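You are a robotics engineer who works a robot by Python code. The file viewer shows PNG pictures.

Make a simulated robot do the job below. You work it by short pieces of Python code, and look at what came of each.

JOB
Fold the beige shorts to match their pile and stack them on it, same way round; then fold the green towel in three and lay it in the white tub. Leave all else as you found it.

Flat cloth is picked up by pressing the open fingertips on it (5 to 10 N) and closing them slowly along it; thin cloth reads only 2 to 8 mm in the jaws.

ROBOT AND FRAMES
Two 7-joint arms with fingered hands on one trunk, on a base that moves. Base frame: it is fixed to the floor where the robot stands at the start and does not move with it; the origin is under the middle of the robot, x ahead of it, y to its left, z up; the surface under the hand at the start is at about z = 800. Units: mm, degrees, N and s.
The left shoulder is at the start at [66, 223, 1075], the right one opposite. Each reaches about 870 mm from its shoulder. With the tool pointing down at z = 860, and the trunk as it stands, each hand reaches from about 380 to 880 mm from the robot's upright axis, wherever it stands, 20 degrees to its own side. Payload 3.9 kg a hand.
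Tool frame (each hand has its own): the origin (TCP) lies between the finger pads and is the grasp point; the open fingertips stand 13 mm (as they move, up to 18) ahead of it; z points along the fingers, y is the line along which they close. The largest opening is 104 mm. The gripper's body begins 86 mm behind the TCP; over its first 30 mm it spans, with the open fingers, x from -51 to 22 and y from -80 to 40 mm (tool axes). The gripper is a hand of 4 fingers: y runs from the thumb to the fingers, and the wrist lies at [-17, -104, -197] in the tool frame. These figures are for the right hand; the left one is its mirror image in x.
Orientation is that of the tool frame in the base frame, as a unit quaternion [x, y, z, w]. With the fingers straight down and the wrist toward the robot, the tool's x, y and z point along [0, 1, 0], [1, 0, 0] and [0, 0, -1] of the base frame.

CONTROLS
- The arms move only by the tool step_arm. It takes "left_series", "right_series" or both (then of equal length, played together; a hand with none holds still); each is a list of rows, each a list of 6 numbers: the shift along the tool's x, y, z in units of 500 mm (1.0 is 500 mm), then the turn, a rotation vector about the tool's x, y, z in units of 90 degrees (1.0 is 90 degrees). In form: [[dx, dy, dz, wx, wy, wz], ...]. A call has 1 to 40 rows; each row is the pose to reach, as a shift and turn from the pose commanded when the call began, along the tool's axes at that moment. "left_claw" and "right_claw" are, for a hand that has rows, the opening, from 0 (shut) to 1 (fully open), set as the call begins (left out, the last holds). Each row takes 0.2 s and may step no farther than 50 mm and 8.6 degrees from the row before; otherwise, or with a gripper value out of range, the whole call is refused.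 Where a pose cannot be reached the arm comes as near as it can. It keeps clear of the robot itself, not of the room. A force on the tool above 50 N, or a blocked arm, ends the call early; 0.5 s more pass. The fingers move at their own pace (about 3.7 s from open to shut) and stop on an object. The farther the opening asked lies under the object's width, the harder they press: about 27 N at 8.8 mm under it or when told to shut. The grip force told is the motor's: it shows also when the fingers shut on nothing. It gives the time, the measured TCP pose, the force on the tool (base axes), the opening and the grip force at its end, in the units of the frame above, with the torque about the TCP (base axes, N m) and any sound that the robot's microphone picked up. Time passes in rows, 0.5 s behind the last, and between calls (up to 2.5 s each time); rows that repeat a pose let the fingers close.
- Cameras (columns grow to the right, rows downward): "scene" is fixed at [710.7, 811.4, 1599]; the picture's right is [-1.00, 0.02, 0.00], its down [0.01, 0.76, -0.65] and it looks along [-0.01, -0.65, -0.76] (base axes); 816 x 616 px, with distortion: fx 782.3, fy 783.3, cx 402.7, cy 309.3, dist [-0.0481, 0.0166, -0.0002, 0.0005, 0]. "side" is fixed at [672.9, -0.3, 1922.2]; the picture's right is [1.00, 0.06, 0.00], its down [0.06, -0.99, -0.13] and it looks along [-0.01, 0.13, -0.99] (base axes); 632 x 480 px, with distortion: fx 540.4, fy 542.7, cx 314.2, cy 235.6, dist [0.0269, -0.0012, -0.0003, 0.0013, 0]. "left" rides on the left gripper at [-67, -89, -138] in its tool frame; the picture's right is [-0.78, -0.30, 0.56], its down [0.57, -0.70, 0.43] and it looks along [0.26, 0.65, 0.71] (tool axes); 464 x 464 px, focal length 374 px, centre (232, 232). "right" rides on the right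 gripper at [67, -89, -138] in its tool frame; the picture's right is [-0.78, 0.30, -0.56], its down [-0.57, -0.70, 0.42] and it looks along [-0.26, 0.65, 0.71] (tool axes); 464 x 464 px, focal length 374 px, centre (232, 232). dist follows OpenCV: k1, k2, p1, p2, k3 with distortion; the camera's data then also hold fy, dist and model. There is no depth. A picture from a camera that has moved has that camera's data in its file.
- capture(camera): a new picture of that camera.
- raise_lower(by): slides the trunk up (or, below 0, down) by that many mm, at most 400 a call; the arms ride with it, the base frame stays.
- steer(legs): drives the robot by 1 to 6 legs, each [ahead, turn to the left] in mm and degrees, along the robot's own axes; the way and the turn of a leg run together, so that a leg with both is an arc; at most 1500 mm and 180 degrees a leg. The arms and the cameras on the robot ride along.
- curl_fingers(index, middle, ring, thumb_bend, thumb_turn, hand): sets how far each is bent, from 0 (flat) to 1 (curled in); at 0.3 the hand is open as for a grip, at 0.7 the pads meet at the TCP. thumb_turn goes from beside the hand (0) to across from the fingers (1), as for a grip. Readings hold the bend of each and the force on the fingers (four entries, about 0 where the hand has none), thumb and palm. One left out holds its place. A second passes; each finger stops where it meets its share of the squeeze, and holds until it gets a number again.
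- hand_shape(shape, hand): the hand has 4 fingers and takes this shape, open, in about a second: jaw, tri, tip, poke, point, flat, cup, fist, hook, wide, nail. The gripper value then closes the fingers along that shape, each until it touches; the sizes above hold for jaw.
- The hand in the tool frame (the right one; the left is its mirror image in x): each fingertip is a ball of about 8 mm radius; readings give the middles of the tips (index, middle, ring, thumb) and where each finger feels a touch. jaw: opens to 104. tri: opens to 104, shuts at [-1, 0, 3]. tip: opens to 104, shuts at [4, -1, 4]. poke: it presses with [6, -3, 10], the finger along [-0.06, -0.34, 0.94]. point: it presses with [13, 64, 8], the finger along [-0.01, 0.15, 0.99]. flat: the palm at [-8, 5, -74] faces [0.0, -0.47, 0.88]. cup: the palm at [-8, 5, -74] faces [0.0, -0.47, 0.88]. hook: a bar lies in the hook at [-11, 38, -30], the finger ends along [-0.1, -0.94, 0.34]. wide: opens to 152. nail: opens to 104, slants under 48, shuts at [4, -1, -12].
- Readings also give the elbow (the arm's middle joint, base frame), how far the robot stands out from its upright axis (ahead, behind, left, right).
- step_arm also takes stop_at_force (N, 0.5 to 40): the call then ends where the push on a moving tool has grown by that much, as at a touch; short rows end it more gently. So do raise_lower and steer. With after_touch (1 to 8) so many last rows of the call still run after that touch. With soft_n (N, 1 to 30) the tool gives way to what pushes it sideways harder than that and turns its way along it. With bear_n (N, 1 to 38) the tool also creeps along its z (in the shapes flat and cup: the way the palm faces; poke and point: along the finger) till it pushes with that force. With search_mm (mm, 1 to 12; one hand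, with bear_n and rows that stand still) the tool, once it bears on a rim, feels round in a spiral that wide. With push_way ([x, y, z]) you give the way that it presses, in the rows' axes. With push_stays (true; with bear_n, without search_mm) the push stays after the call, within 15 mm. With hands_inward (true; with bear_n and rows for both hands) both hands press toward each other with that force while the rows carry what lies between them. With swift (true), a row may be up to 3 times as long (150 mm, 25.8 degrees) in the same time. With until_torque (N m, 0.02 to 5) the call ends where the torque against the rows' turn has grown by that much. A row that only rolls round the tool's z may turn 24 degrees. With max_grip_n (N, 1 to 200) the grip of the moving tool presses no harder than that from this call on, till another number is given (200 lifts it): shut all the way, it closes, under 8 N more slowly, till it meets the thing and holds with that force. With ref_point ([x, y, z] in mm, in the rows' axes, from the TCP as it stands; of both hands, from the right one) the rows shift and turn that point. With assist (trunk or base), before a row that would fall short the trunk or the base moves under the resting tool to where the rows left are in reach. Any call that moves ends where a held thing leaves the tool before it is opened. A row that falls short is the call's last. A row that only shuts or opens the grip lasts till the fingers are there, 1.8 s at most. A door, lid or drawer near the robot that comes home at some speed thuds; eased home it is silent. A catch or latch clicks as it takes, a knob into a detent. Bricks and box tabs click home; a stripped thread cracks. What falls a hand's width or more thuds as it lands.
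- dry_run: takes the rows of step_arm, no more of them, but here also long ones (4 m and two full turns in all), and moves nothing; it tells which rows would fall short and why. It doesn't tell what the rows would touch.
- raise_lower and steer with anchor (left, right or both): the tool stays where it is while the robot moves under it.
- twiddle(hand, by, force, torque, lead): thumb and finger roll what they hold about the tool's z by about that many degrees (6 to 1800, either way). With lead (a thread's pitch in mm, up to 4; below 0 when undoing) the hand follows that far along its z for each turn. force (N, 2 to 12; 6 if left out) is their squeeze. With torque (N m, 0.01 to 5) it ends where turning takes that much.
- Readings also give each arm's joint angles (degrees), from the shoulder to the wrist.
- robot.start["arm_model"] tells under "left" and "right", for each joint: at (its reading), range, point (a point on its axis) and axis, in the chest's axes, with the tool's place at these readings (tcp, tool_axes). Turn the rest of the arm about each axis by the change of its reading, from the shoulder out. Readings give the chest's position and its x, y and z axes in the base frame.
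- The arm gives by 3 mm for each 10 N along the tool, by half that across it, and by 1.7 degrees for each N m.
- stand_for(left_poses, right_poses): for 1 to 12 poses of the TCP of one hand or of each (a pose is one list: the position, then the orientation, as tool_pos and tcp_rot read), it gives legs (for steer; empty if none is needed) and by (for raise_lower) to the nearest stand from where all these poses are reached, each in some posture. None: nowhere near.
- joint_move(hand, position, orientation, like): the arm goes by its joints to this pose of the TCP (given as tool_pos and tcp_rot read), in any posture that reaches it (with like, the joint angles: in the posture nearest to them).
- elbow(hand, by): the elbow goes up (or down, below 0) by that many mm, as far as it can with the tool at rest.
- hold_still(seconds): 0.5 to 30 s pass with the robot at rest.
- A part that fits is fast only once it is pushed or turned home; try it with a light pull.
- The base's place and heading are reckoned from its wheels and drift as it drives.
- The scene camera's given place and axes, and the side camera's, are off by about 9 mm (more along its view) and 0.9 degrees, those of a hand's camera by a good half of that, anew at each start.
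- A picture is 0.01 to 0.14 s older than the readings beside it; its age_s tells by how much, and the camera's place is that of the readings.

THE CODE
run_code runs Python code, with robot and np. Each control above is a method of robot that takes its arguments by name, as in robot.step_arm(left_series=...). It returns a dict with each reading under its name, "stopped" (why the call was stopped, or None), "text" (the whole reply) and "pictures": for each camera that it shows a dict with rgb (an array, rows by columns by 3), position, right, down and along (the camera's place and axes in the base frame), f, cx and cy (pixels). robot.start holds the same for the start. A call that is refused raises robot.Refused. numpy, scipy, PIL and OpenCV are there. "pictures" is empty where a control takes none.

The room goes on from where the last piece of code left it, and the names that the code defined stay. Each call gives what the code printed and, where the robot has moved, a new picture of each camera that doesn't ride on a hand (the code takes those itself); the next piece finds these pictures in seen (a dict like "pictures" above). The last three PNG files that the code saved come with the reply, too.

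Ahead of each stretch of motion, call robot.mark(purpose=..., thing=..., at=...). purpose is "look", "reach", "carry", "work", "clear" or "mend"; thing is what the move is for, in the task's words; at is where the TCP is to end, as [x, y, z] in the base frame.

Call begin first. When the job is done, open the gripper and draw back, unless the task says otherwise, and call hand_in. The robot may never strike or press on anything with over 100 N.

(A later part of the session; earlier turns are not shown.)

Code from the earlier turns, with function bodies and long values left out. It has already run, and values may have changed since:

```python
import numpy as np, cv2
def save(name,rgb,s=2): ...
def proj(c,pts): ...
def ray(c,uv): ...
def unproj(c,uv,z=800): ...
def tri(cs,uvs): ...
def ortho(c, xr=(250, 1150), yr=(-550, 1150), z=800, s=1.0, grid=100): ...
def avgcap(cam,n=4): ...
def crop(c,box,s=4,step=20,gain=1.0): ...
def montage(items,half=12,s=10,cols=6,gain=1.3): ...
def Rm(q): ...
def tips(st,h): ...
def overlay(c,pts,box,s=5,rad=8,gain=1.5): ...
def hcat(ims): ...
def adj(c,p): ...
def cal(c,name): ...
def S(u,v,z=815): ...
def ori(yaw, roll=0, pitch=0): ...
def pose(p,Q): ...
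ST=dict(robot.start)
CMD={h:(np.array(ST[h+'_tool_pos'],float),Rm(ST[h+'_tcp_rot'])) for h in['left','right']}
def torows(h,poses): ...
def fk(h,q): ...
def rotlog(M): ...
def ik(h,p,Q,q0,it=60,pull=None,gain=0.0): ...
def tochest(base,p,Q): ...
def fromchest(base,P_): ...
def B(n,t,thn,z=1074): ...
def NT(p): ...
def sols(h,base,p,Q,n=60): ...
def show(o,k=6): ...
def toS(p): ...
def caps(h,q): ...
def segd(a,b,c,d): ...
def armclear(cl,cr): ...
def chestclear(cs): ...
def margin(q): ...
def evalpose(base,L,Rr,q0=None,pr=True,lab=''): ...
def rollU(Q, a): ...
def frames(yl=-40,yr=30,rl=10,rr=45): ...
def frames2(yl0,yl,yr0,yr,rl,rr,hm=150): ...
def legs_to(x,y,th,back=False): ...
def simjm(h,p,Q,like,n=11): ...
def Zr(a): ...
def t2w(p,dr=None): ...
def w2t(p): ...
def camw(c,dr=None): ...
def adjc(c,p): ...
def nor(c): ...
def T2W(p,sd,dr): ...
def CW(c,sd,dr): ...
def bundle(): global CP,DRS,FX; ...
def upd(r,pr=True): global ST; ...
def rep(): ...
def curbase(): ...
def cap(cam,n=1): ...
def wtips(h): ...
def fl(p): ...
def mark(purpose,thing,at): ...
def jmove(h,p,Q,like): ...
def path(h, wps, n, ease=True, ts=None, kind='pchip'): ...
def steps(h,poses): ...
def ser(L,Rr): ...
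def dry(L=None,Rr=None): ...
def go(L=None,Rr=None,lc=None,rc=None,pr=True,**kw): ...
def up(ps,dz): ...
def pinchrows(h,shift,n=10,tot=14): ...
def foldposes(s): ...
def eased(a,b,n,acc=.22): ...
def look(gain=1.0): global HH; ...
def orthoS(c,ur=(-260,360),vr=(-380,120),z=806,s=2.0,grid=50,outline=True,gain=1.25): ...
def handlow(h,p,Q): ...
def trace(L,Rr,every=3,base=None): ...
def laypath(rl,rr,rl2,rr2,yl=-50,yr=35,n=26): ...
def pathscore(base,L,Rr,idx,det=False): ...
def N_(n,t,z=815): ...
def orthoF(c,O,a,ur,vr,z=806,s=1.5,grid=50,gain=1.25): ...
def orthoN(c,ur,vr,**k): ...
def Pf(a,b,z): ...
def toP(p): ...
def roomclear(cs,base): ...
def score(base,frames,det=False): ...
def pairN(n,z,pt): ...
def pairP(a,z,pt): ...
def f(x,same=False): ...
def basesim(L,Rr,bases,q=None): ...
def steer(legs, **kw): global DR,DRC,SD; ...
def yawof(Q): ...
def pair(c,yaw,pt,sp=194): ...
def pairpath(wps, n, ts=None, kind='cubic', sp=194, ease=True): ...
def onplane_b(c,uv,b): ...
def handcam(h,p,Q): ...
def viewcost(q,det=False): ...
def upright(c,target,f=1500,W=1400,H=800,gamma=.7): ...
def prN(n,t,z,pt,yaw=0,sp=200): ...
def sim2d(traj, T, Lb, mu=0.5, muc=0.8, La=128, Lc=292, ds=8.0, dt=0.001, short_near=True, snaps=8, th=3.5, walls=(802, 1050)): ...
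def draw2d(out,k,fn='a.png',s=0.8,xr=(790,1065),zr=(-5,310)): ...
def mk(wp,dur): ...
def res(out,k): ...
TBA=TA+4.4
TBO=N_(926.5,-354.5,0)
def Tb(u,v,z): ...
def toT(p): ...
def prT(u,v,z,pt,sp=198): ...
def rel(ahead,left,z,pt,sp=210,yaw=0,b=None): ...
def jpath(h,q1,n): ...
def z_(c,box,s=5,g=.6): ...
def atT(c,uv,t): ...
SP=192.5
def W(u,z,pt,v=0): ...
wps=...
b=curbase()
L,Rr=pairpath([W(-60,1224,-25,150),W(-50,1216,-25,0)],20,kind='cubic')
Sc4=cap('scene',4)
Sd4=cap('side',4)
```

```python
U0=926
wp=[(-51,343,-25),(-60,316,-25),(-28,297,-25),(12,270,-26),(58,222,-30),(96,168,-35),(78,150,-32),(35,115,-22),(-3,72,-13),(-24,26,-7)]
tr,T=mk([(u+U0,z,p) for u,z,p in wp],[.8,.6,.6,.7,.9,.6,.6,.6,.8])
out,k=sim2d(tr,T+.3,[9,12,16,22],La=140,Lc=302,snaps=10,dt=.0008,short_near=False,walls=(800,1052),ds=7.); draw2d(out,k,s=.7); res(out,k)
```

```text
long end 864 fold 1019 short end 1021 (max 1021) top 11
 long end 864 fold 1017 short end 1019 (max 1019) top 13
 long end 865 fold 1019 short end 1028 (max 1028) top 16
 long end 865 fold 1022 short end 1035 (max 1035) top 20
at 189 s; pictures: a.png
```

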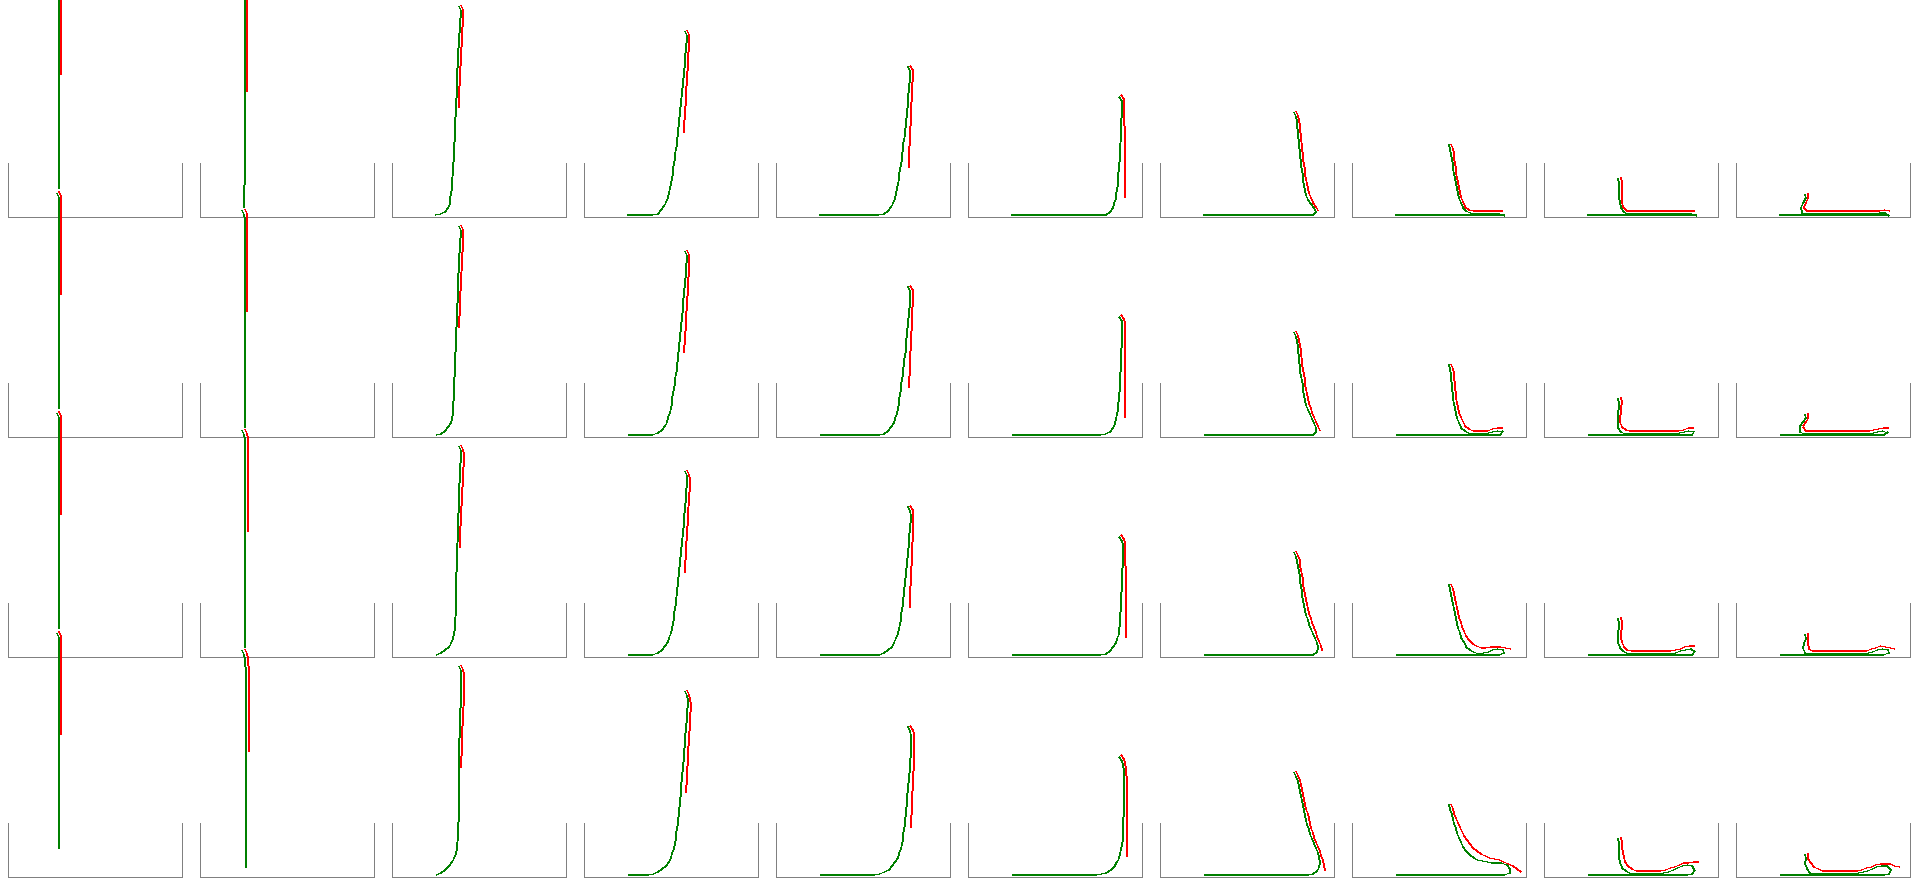

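```python
mark('work','green towel',Tb(100,-13,971))
upd(robot.raise_lower(by=-70))
V0=-13
wps=[W(-55,1119,-25,V0),W(-23,1100,-25,V0),W(17,1073,-26,V0),W(62,1025,-30,V0),W(100,971,-35,V0)]
L,Rr=pairpath(wps,24,kind='pchip',ts=np.array([.2,.38,.56,.77,1]))
print(steps('left',L)); trace(L,Rr,6)
if not ST['stopped'] and dry(L,Rr):
    go(L,Rr)
    Sc5=cap('scene',4); Sd5=cap('side',4)
    hcat([crop(Sc5,(60,0,360,300),3,gain=1.4),crop(Sd5,(330,180,632,480),3,gain=1.3)]).save('a.png')
```

```text
t 190.2 stopped None base NT [ 260.9 -129.  1157.4] thn 2.9
  left [ 904.1  -83.8 1146.9] S [ 133.  -552.  1146.9] NT [ 868.8 -263.8] F [1.0, -2.1, -0.2] w 0.0 g 27.1 ff [0.0, 0.0, 0.0, 0.0, 0.0, 0.0]
     q [90.7, 15.9, -65.5, 91.2, 27.5, -97.1, 85.4] elbow NT [ 631.   70. 1182.]
  right [ 956.6 -268.6 1146.6] S [ 127.5 -744.2 1146.6] NT [ 883.1 -455.5] F [-1.2, 2.9, 0.0] w 0.0 g 26.8 ff [0.0, 0.1, 0.0, 0.1, 0.1, 0.1]
     q [30.1, 38.0, 13.5, 120.2, 34.1, -89.5, 13.9] elbow NT [ 520. -507.  985.]
(np.float64(17.359866001087518), np.float64(1.1835995861610873))
0  | l e0 m18 [ 90  15 -65  91  26 -97  85] ch77 tb327 wl316 low322 ez1177 | r e0 m23 [ 29  39  13 121  34 -88  15] ch126 tb136 wl150 low322 ez986 aa10
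6  | l e0 m17 [ 84  11 -64  89  20 -98  83] ch72 tb293 wl317 low291 ez1143 | r e0 m23 [ 22  43  13 121  37 -82  16] ch134 tb130 wl129 low291 ez980 aa10
12  | l e0 m30 [ 81   8 -65  74  14 -85  81] ch67 tb272 wl250 low250 ez1122 | r e0 m36 [ 26  45   3 108  34 -68  18] ch135 tb141 wl129 low250 ez991 aa10
18  | l e0 m25 [ 77   2 -71  56   4 -68  87] ch57 tb206 wl195 low175 ez1093 | r e0 m50 [ 26  42  -7  94  27 -46  19] ch127 tb128 wl144 low175 ez978 aa10
23  | l e0 m21 [ 76  -2 -74  46  -1 -61  92] ch51 tb166 wl180 low145 ez1083 | r e0 m56 [ 26  40 -10  88  24 -37  21] ch123 tb123 wl152 low145 ez973 aa10
every row is in reach
t 195.8 stopped None base NT [ 261.2 -128.9 1157.8] thn 2.9
  left [1050.6  -54.2  970.6] S [ 281.6 -567.9  970.6] NT [1018.3 -264.4] F [0.6, -1.3, 0.9] w 0.0 g 26.5 ff [0.0, 0.0, 0.0, 0.1, 0.0, 0.1]
     q [81.8, 1.3, -85.4, 48.8, 10.0, -61.7, 98.2] elbow NT [ 612.   14. 1108.]
  right [1105.2 -238.4  969.4] S [ 278.3 -760.   969.4] NT [1034.7 -455.8] F [-0.8, 2.5, -0.5] w 0.0 g 27.2 ff [0.0, 0.0, 0.0, 0.1, 0.0, 0.0]
     q [27.2, 26.1, 3.0, 88.0, 21.4, -43.8, 4.9] elbow NT [ 514. -455.  944.]
  extra {"left joints allow a turn about the tool's z of": [70.0, -20.0], "right joints allow a turn about the tool's z of": [20.0, -110.0]}
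at 196 s; pictures: scene, side, a.png
```

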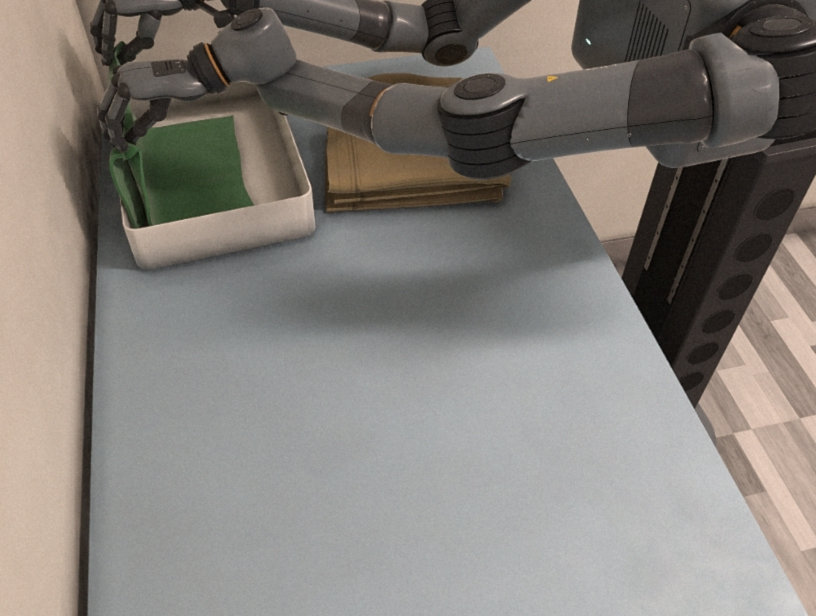

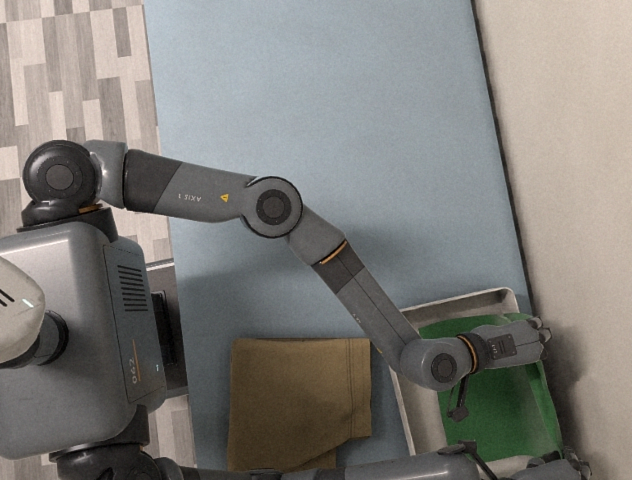

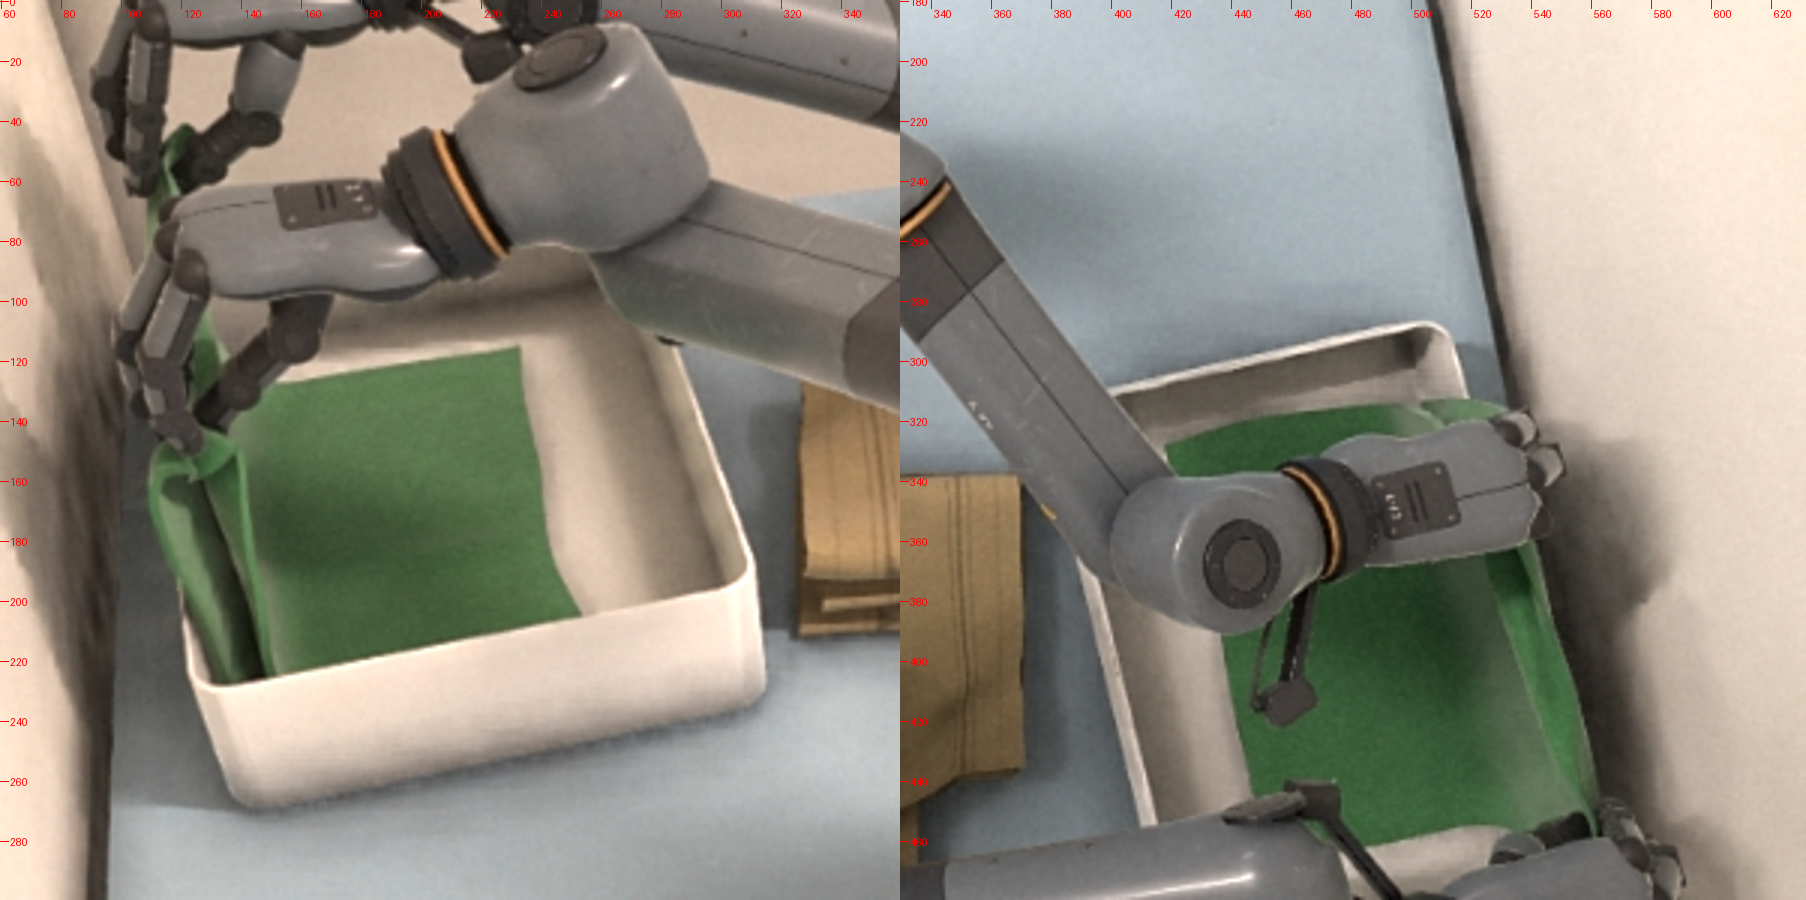

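```python
def orthoT(c,ur=(-150,150),vr=(-200,200),**k): return orthoF(c,TBO,TBA,ur,vr,**k)
hcat([orthoT(Sc5,z=806,s=2.2),orthoT(Sd5,z=806,s=2.2)]).save('a.png')
pts=np.vstack([wtips('left'),wtips('right')])
HL=cap('left',2); HR=cap('right',2)
hcat([overlay(Sc5,pts,(80,20,180,180),6,gain=1.8),overlay(Sd5,np.vstack([pts,HL['position'],HR['position']]),(440,320,600,480),6,gain=1.5)]).save('b.png')
save('c.png',np.clip(np.hstack([HL['rgb'],HR['rgb']])*1.3,0,255),1.6)
print(toT(pts).round())
```

```text
[[ 103.   76.  968.]
 [ 105.   94.  969.]
 [ 100.  112.  970.]
 [  89.   86.  961.]
 [ 105. -102.  969.]
 [ 105. -121.  967.]
 [ 101. -138.  968.]
 [  91. -109.  959.]]
at 196 s; pictures: a.png, b.png, c.png
```

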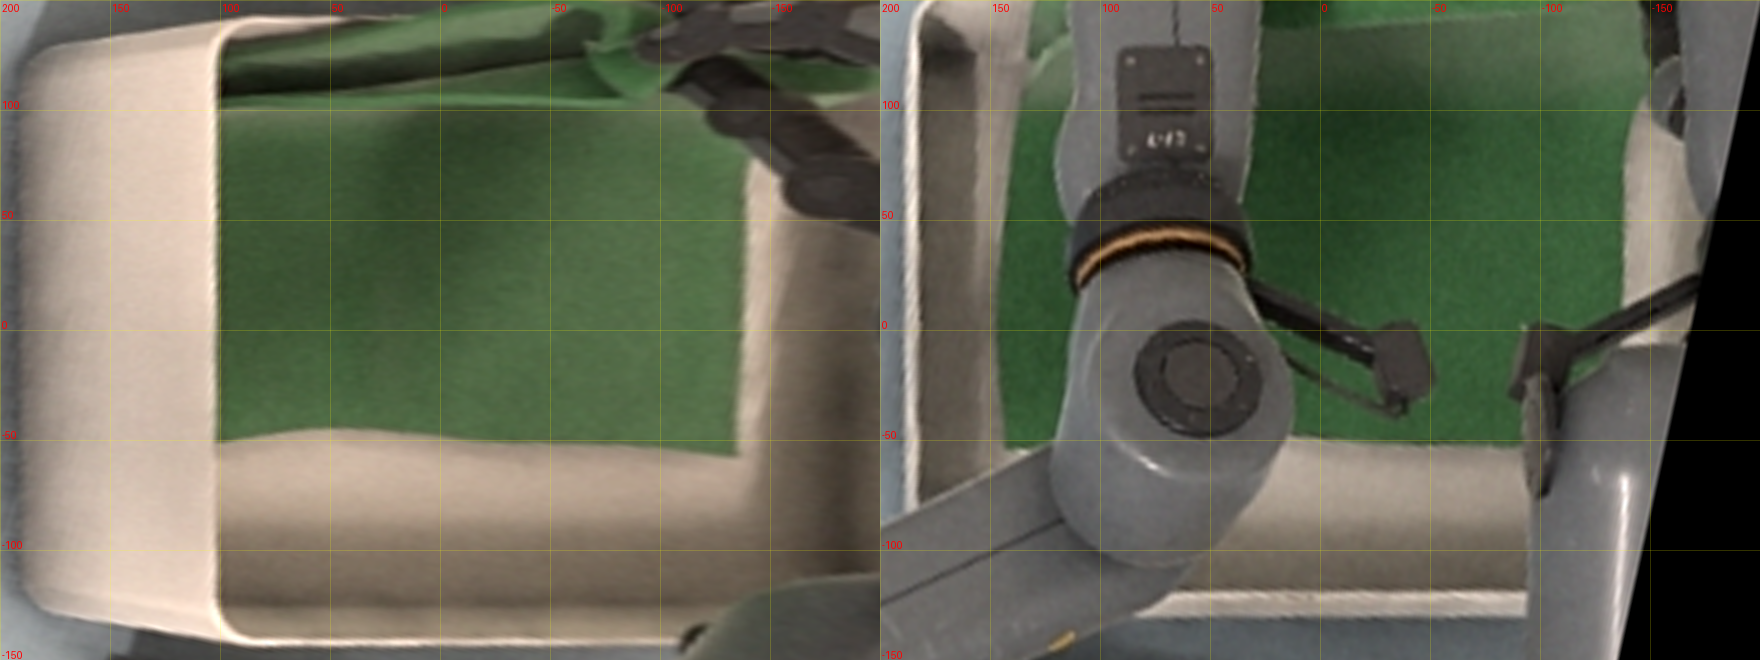

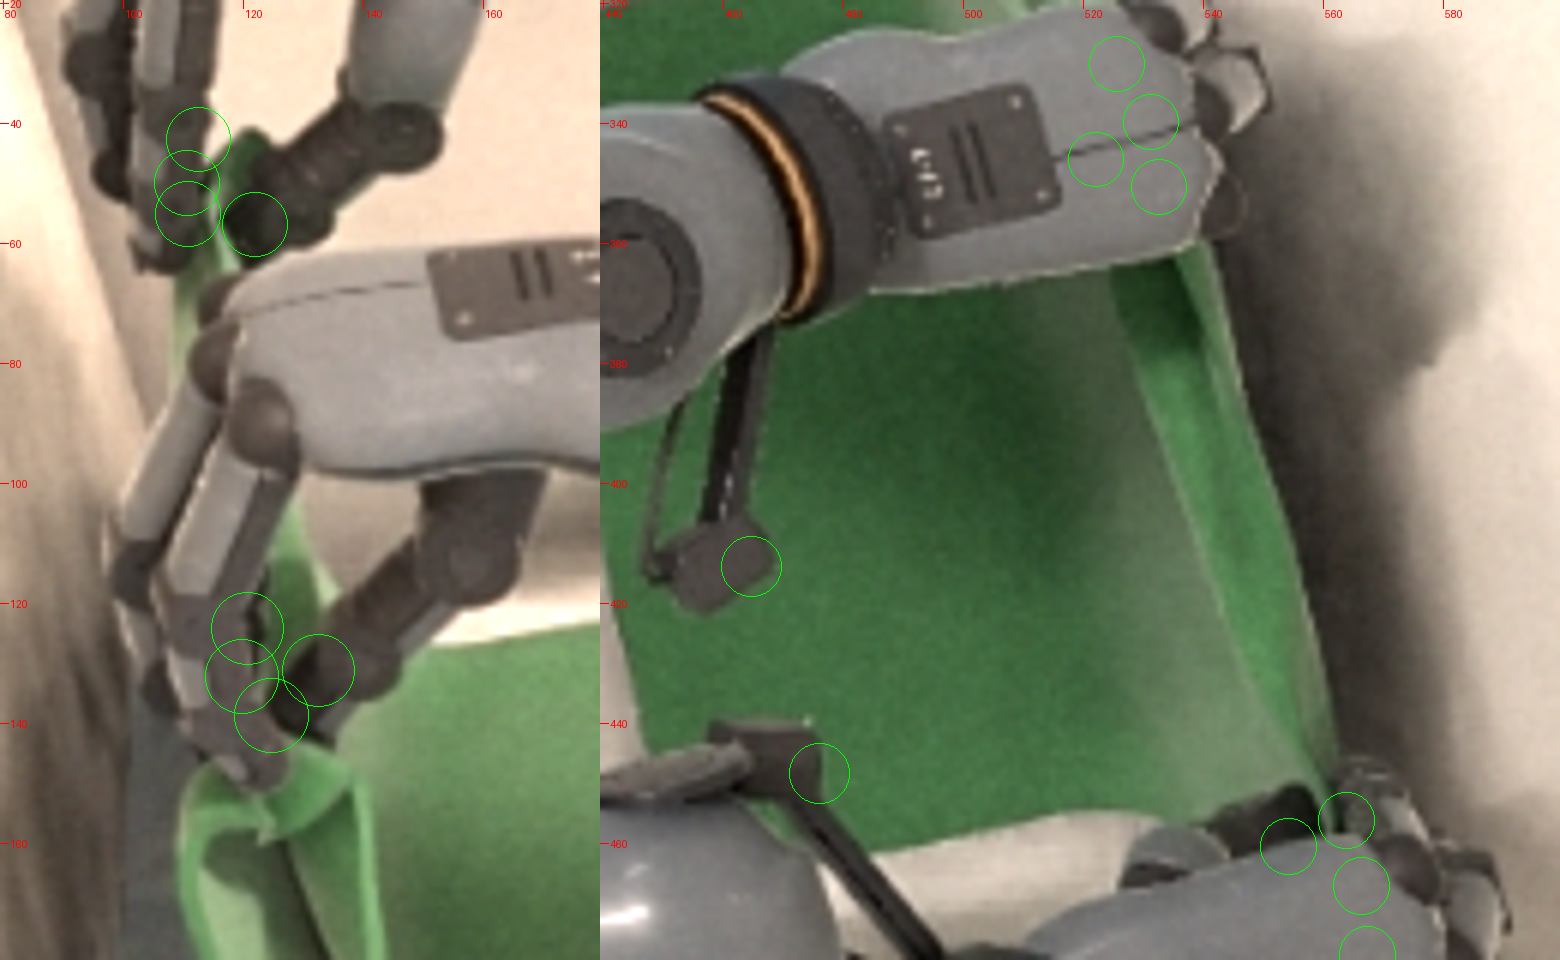

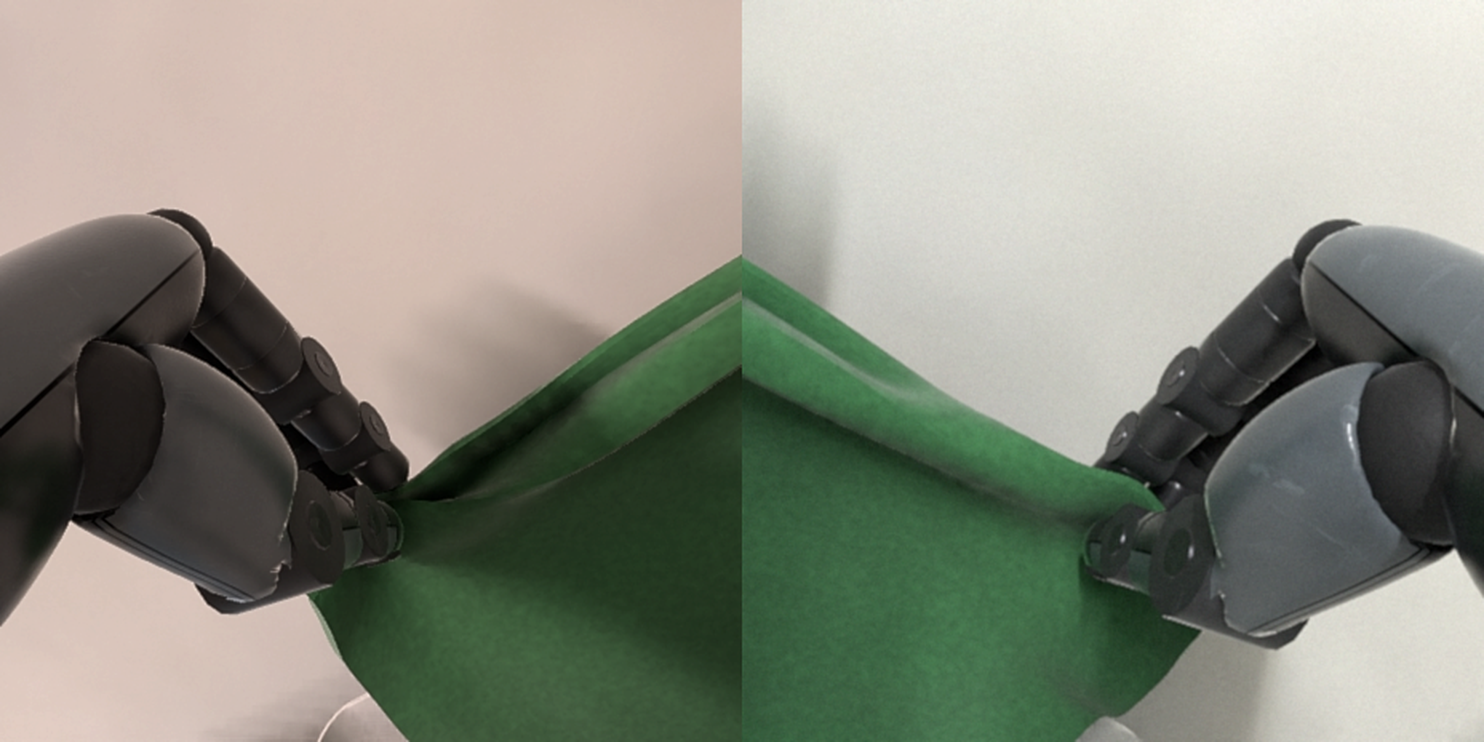

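```python
wps=[W(80,953,-32,-11),W(36,918,-22,-8),W(-3,875,-13,-5),W(-25,833,-7,-4)]
L,Rr=pairpath(wps,22,kind='pchip',ts=np.array([.17,.45,.73,1]))
def rimclear(h,p,Q,op=0):
    sx=1 if h=='right' else -1; k=op/104
    pts=[((0,-12-48*k,3),9),((0,-50-8*k,-50),14),((5,-75,-95),24),((-16,-75,-158),42),((67,-89,-138),24),((-11,8+52*k,4),9),((-11,45+20*k,-55),12),((-35,8+52*k,0),9)]
    P_=[(toT(p+Q@np.array([sx*a[0],a[1],a[2]]))+[3,7,-2],r) for a,r in pts]
    P_+=[((P_[i][0]+P_[i+1][0])/2,(P_[i][1]+P_[i+1][1])/2) for i in(0,1)]
    return min(np.hypot(max(0,min(126-abs(x[0]),184-abs(x[1]))),max(0,x[2]-879))-r for x,r in P_)
print([round(rimclear('left',*x)) for x in L])
b=curbase(); q=np.array(ST['right_joint angles'])
for i,T in enumerate(Rr):
    q,e,a,pts=ik('right',*tochest(b,*T),q,it=14)
    if i%4==1: print(q.round(),NT(fromchest(b,pts[3])).round())
trace(L,Rr,7); dry(L,Rr)
```

```text
[77, 76, 75, 73, 72, 70, 69, 70, 64, 59, 53, 49, 45, 42, 42, 41, 35, 28, 23, 20, 18, 17]
[ 27.  27.   3.  88.  23. -44.   4.] [ 512. -458.  945.]
[ 23.  26.   3.  92.  22. -48.   5.] [ 496. -460.  935.]
[ 20.  28.   2.  97.  23. -57.   7.] [ 479. -468.  929.]
[ 16.  28.   1. 100.  24. -63.   7.] [ 462. -473.  923.]
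[ 14.  28.   0.  99.  24. -66.   7.] [ 451. -474.  918.]
[ 13.  28.  -0.  99.  24. -67.   7.] [ 448. -473.  916.]
0  | l e0 m24 [ 81   1 -84  48   9 -62  98] ch56 tb166 wl182 low143 ez1105 | r e0 m51 [ 27  28   1  88  24 -43   5] ch100 tb98 wl163 low143 ez948 aa10
7  | l e0 m26 [ 73   3 -76  58   7 -69  90] ch56 tb159 wl212 low110 ez1073 | r e0 m49 [ 20  37  -5  95  25 -48  16] ch118 tb102 wl158 low110 ez952 aa10
14  | l e0 m25 [ 65   2 -70  66  11 -75  83] ch51 tb148 wl244 low53 ez1036 | r e0 m43 [ 14  45 -11 101  31 -56  22] ch135 tb114 wl124 low53 ez964 aa10
21  | l e0 m23 [ 61   0 -69  65  13 -75  82] ch44 tb122 wl253 low13 ez1018 | r e0 m44 [ 13  49 -16 100  34 -56  25] ch143 tb122 wl110 low13 ez974 aa10
every row is in reach
at 196 s; pictures: scene, side
```

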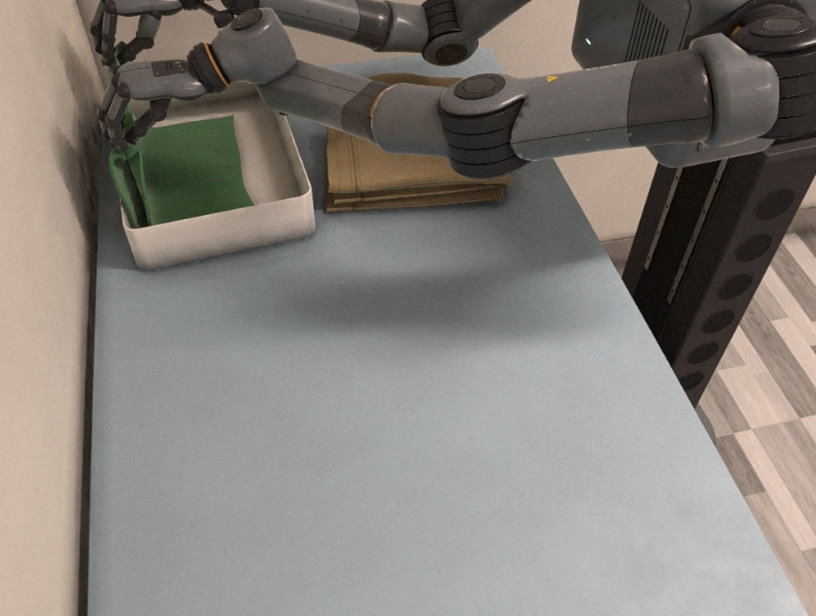

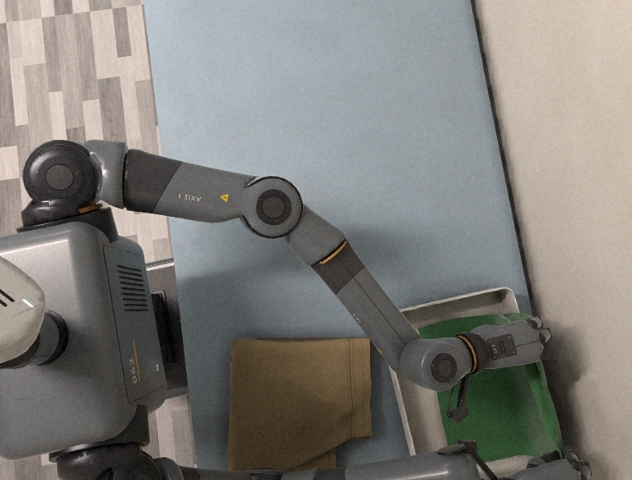

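```python
mark('work','green towel',Tb(-25,-4,833))
upd(robot.elbow(hand='right',by=50))
L,Rr=pairpath(wps,24,kind='pchip',ts=np.array([.17,.45,.73,1]))
if not ST['stopped'] and dry(L,Rr):
    go(L,Rr)
    Sc6=cap('scene',4); Sd6=cap('side',4); HL=cap('left',2); HR=cap('right',2)
    hcat([crop(Sc6,(60,0,360,300),3,gain=1.4),crop(Sd6,(330,180,632,480),3,gain=1.3)]).save('a.png')
    save('c.png',np.clip(np.hstack([HL['rgb'],HR['rgb']])*1.4,0,255),1.6)
```

```text
t 197.5 stopped None base NT [ 261.1 -129.4 1157.4] thn 2.9
  left [1051.   -53.5  969.9] S [ 282.2 -567.4  969.9] NT [1018.8 -263.8] F [0.7, -0.6, 0.3] w 0.0 g 26.8 ff [0.0, 0.0, 0.1, 0.1, 0.1, 0.0]
     q [81.7, 1.5, -85.4, 48.9, 10.0, -61.8, 98.1] elbow NT [ 612.   15. 1108.]
  right [1105.3 -238.8  970.9] S [ 278.2 -760.4  970.9] NT [1034.7 -456.2] F [-0.5, 1.5, -0.4] w 0.0 g 26.9 ff [0.1, 0.0, 0.0, 0.1, 0.0, 0.1]
     q [26.5, 47.0, -16.8, 88.2, 21.7, -33.4, 31.5] elbow NT [ 500. -533.  994.]
every row is in reach
t 203.0 stopped None base NT [ 260.9 -129.1 1157.3] thn 2.9
  left [929.6 -79.1 833.9] S [ 158.7 -555.3  833.9] NT [ 894.7 -264.4] F [1.5, -1.3, 3.4] w 0.0 g 26.7 ff [0.0, 0.1, 0.0, 0.0, 0.1, 0.0]
     q [69.8, 5.4, -81.2, 67.9, 24.8, -72.7, 91.2] elbow NT [ 603.   51. 1057.]
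  right [ 981.6 -264.4  833.2] S [ 152.6 -747.6  833.2] NT [ 908.4 -456.4] F [-0.4, 1.1, 0.0] w 0.0 g 27.2 ff [0.0, 0.0, 0.0, 0.0, 0.1, 0.0]
     q [14.3, 55.4, -21.1, 100.9, 36.6, -52.3, 29.9] elbow NT [ 444. -570.  999.]
  extra {"left joints allow a turn about the tool's z of": [70.0, -30.0], "right joints allow a turn about the tool's z of": [30.0, -120.0]}
at 203 s; pictures: scene, side, a.png, c.png
```

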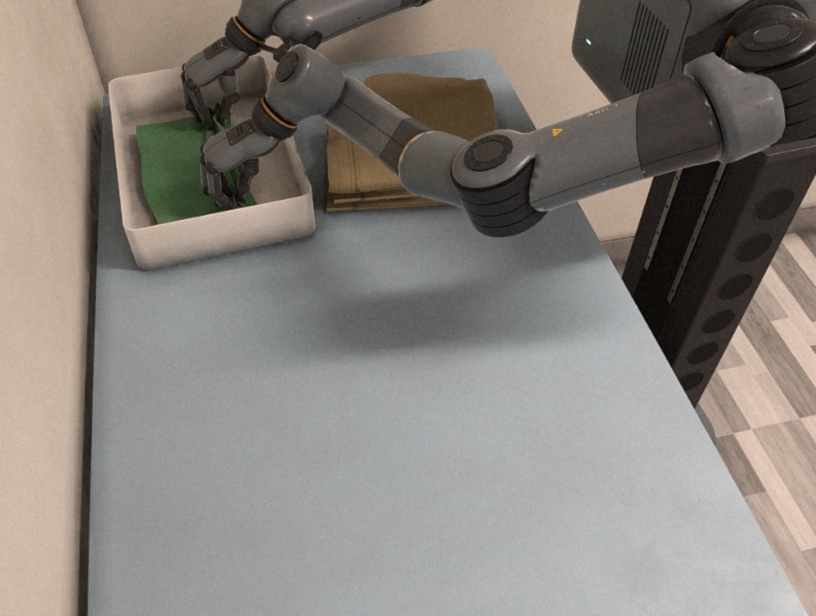

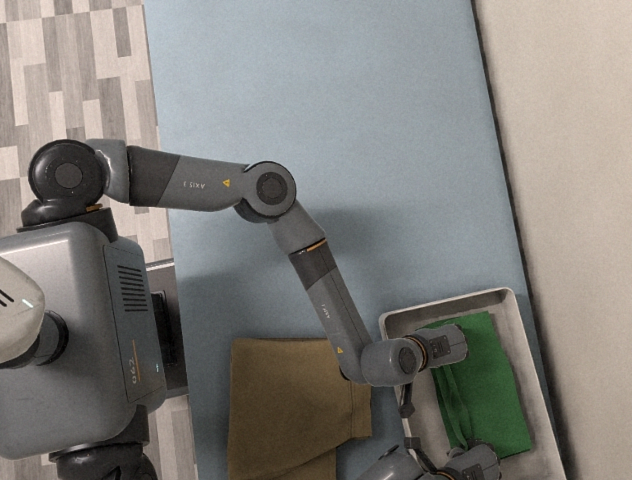

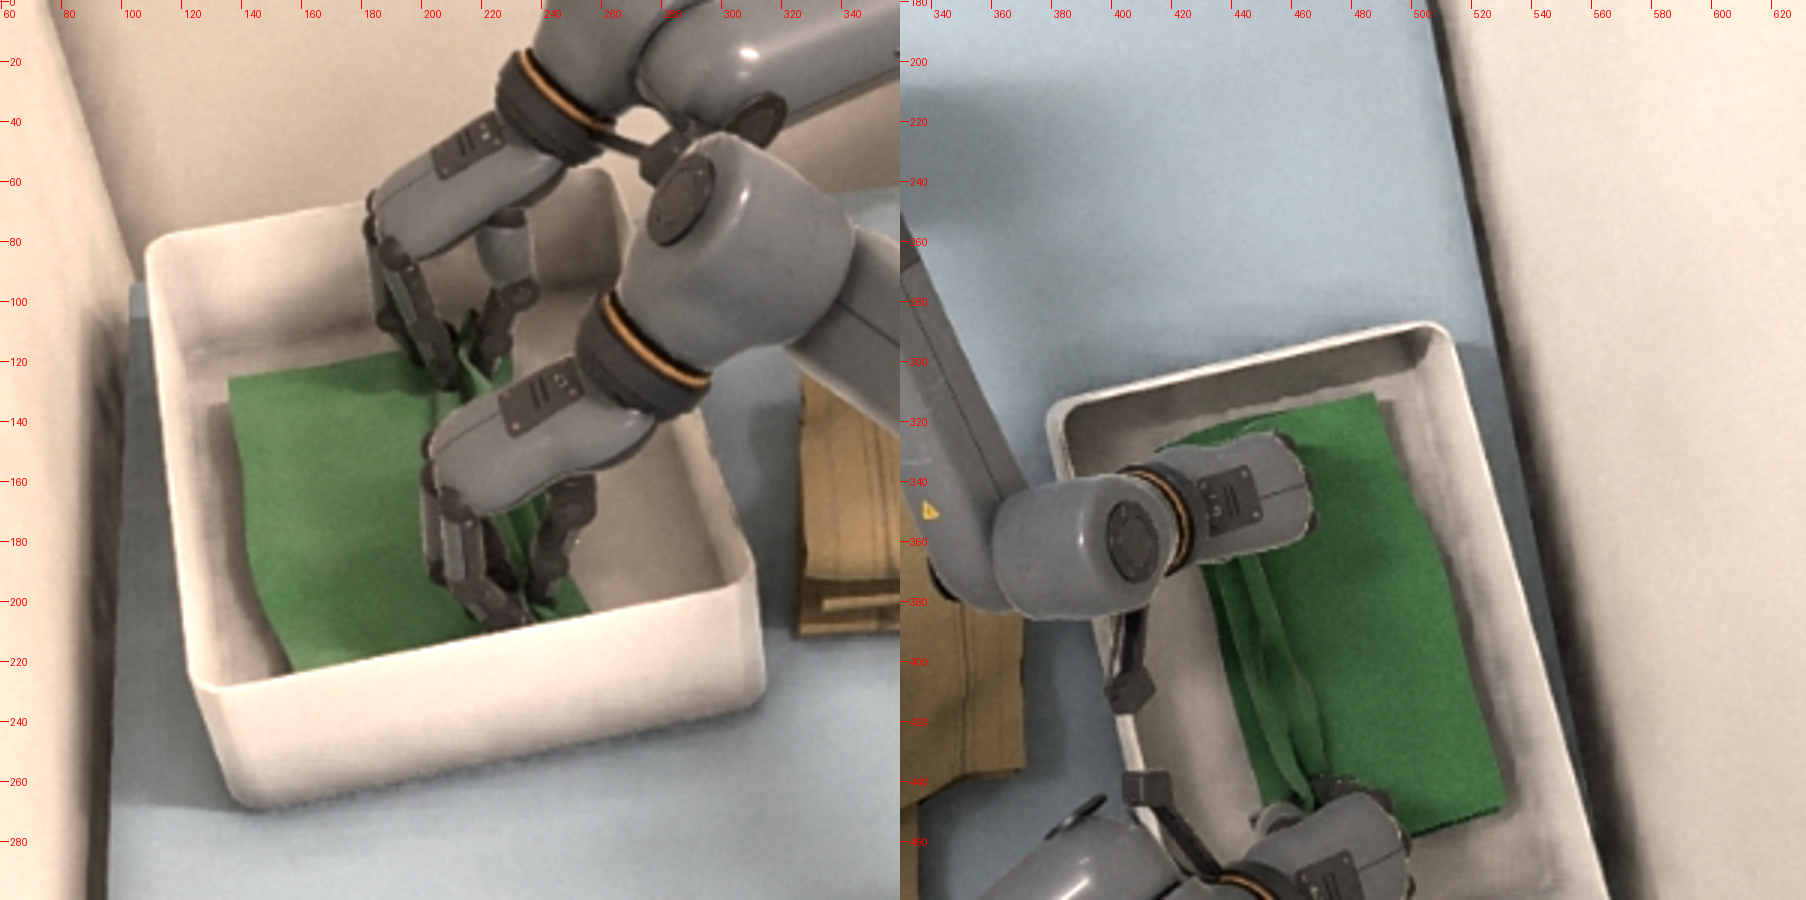

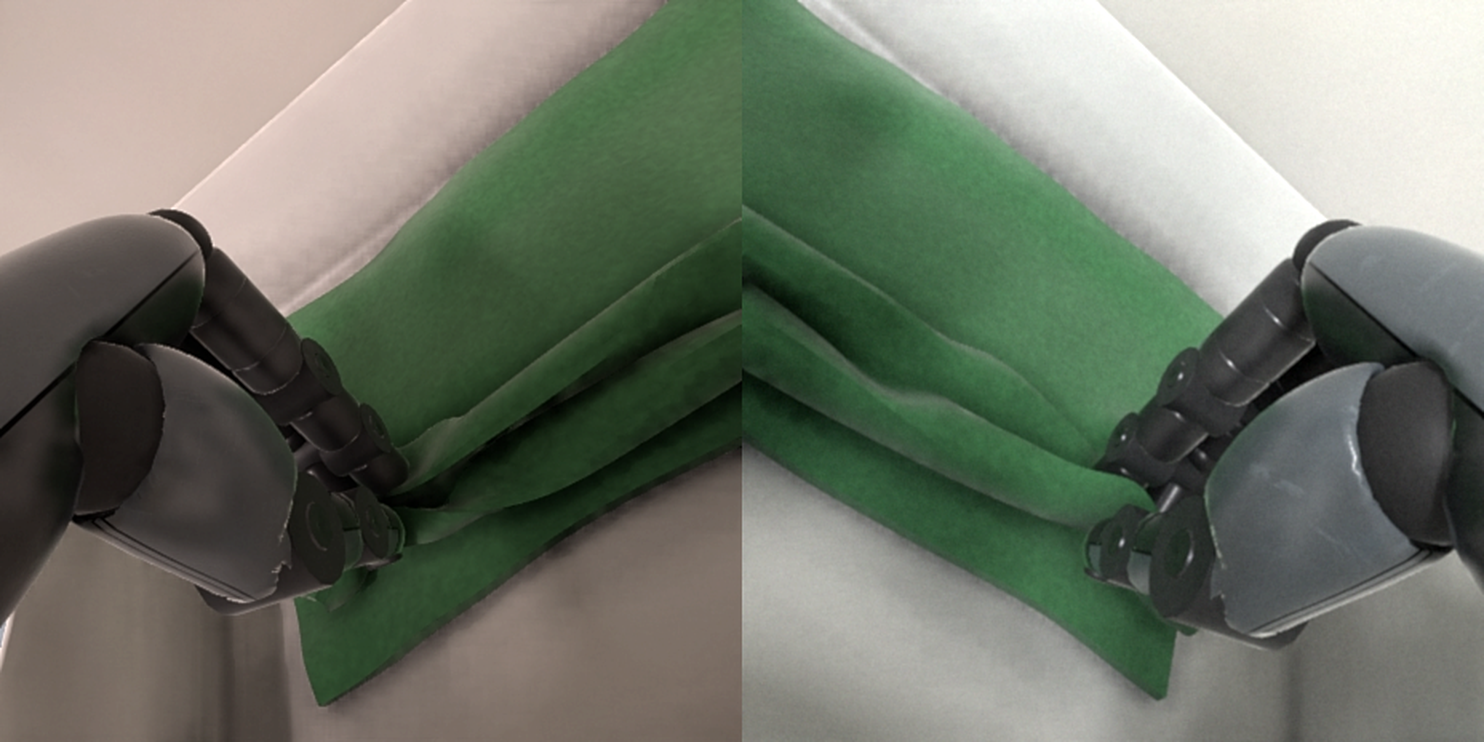

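```python
HL=cap('left',6); HR=cap('right',6)
hcat([orthoT(Sc6,(-100,140),(-170,170),z=812,s=2.6,gain=1.7,grid=25),orthoT(Sd6,(-100,140),(-170,170),z=812,s=2.6,gain=1.7,grid=25)]).save('a.png')
hcat([orthoT(HL,(-100,140),(-170,170),z=814,s=2.6,gain=2,grid=25),orthoT(HR,(-100,140),(-170,170),z=814,s=2.6,gain=1.7,grid=25)]).save('b.png')
hcat([z_(HL,(170,120,464,464),3,.5),z_(HR,(0,120,294,464),3,.55)]).save('c.png')
print(toT(CMD['left'][0]),toT(CMD['right'][0]),toT(wtips('left')).round(),toT(wtips('right')).round())
```

```text
[-24.8  92.3 833.9] [ -25.8 -100.2  833.2] [[-22.  85. 830.]
 [-20. 104. 829.]
 [-24. 122. 833.]
 [-38.  95. 829.]] [[ -22.  -94.  829.]
 [ -23. -111.  828.]
 [ -25. -129.  832.]
 [ -39. -100.  829.]]
at 203 s; pictures: a.png, b.png, c.png
```

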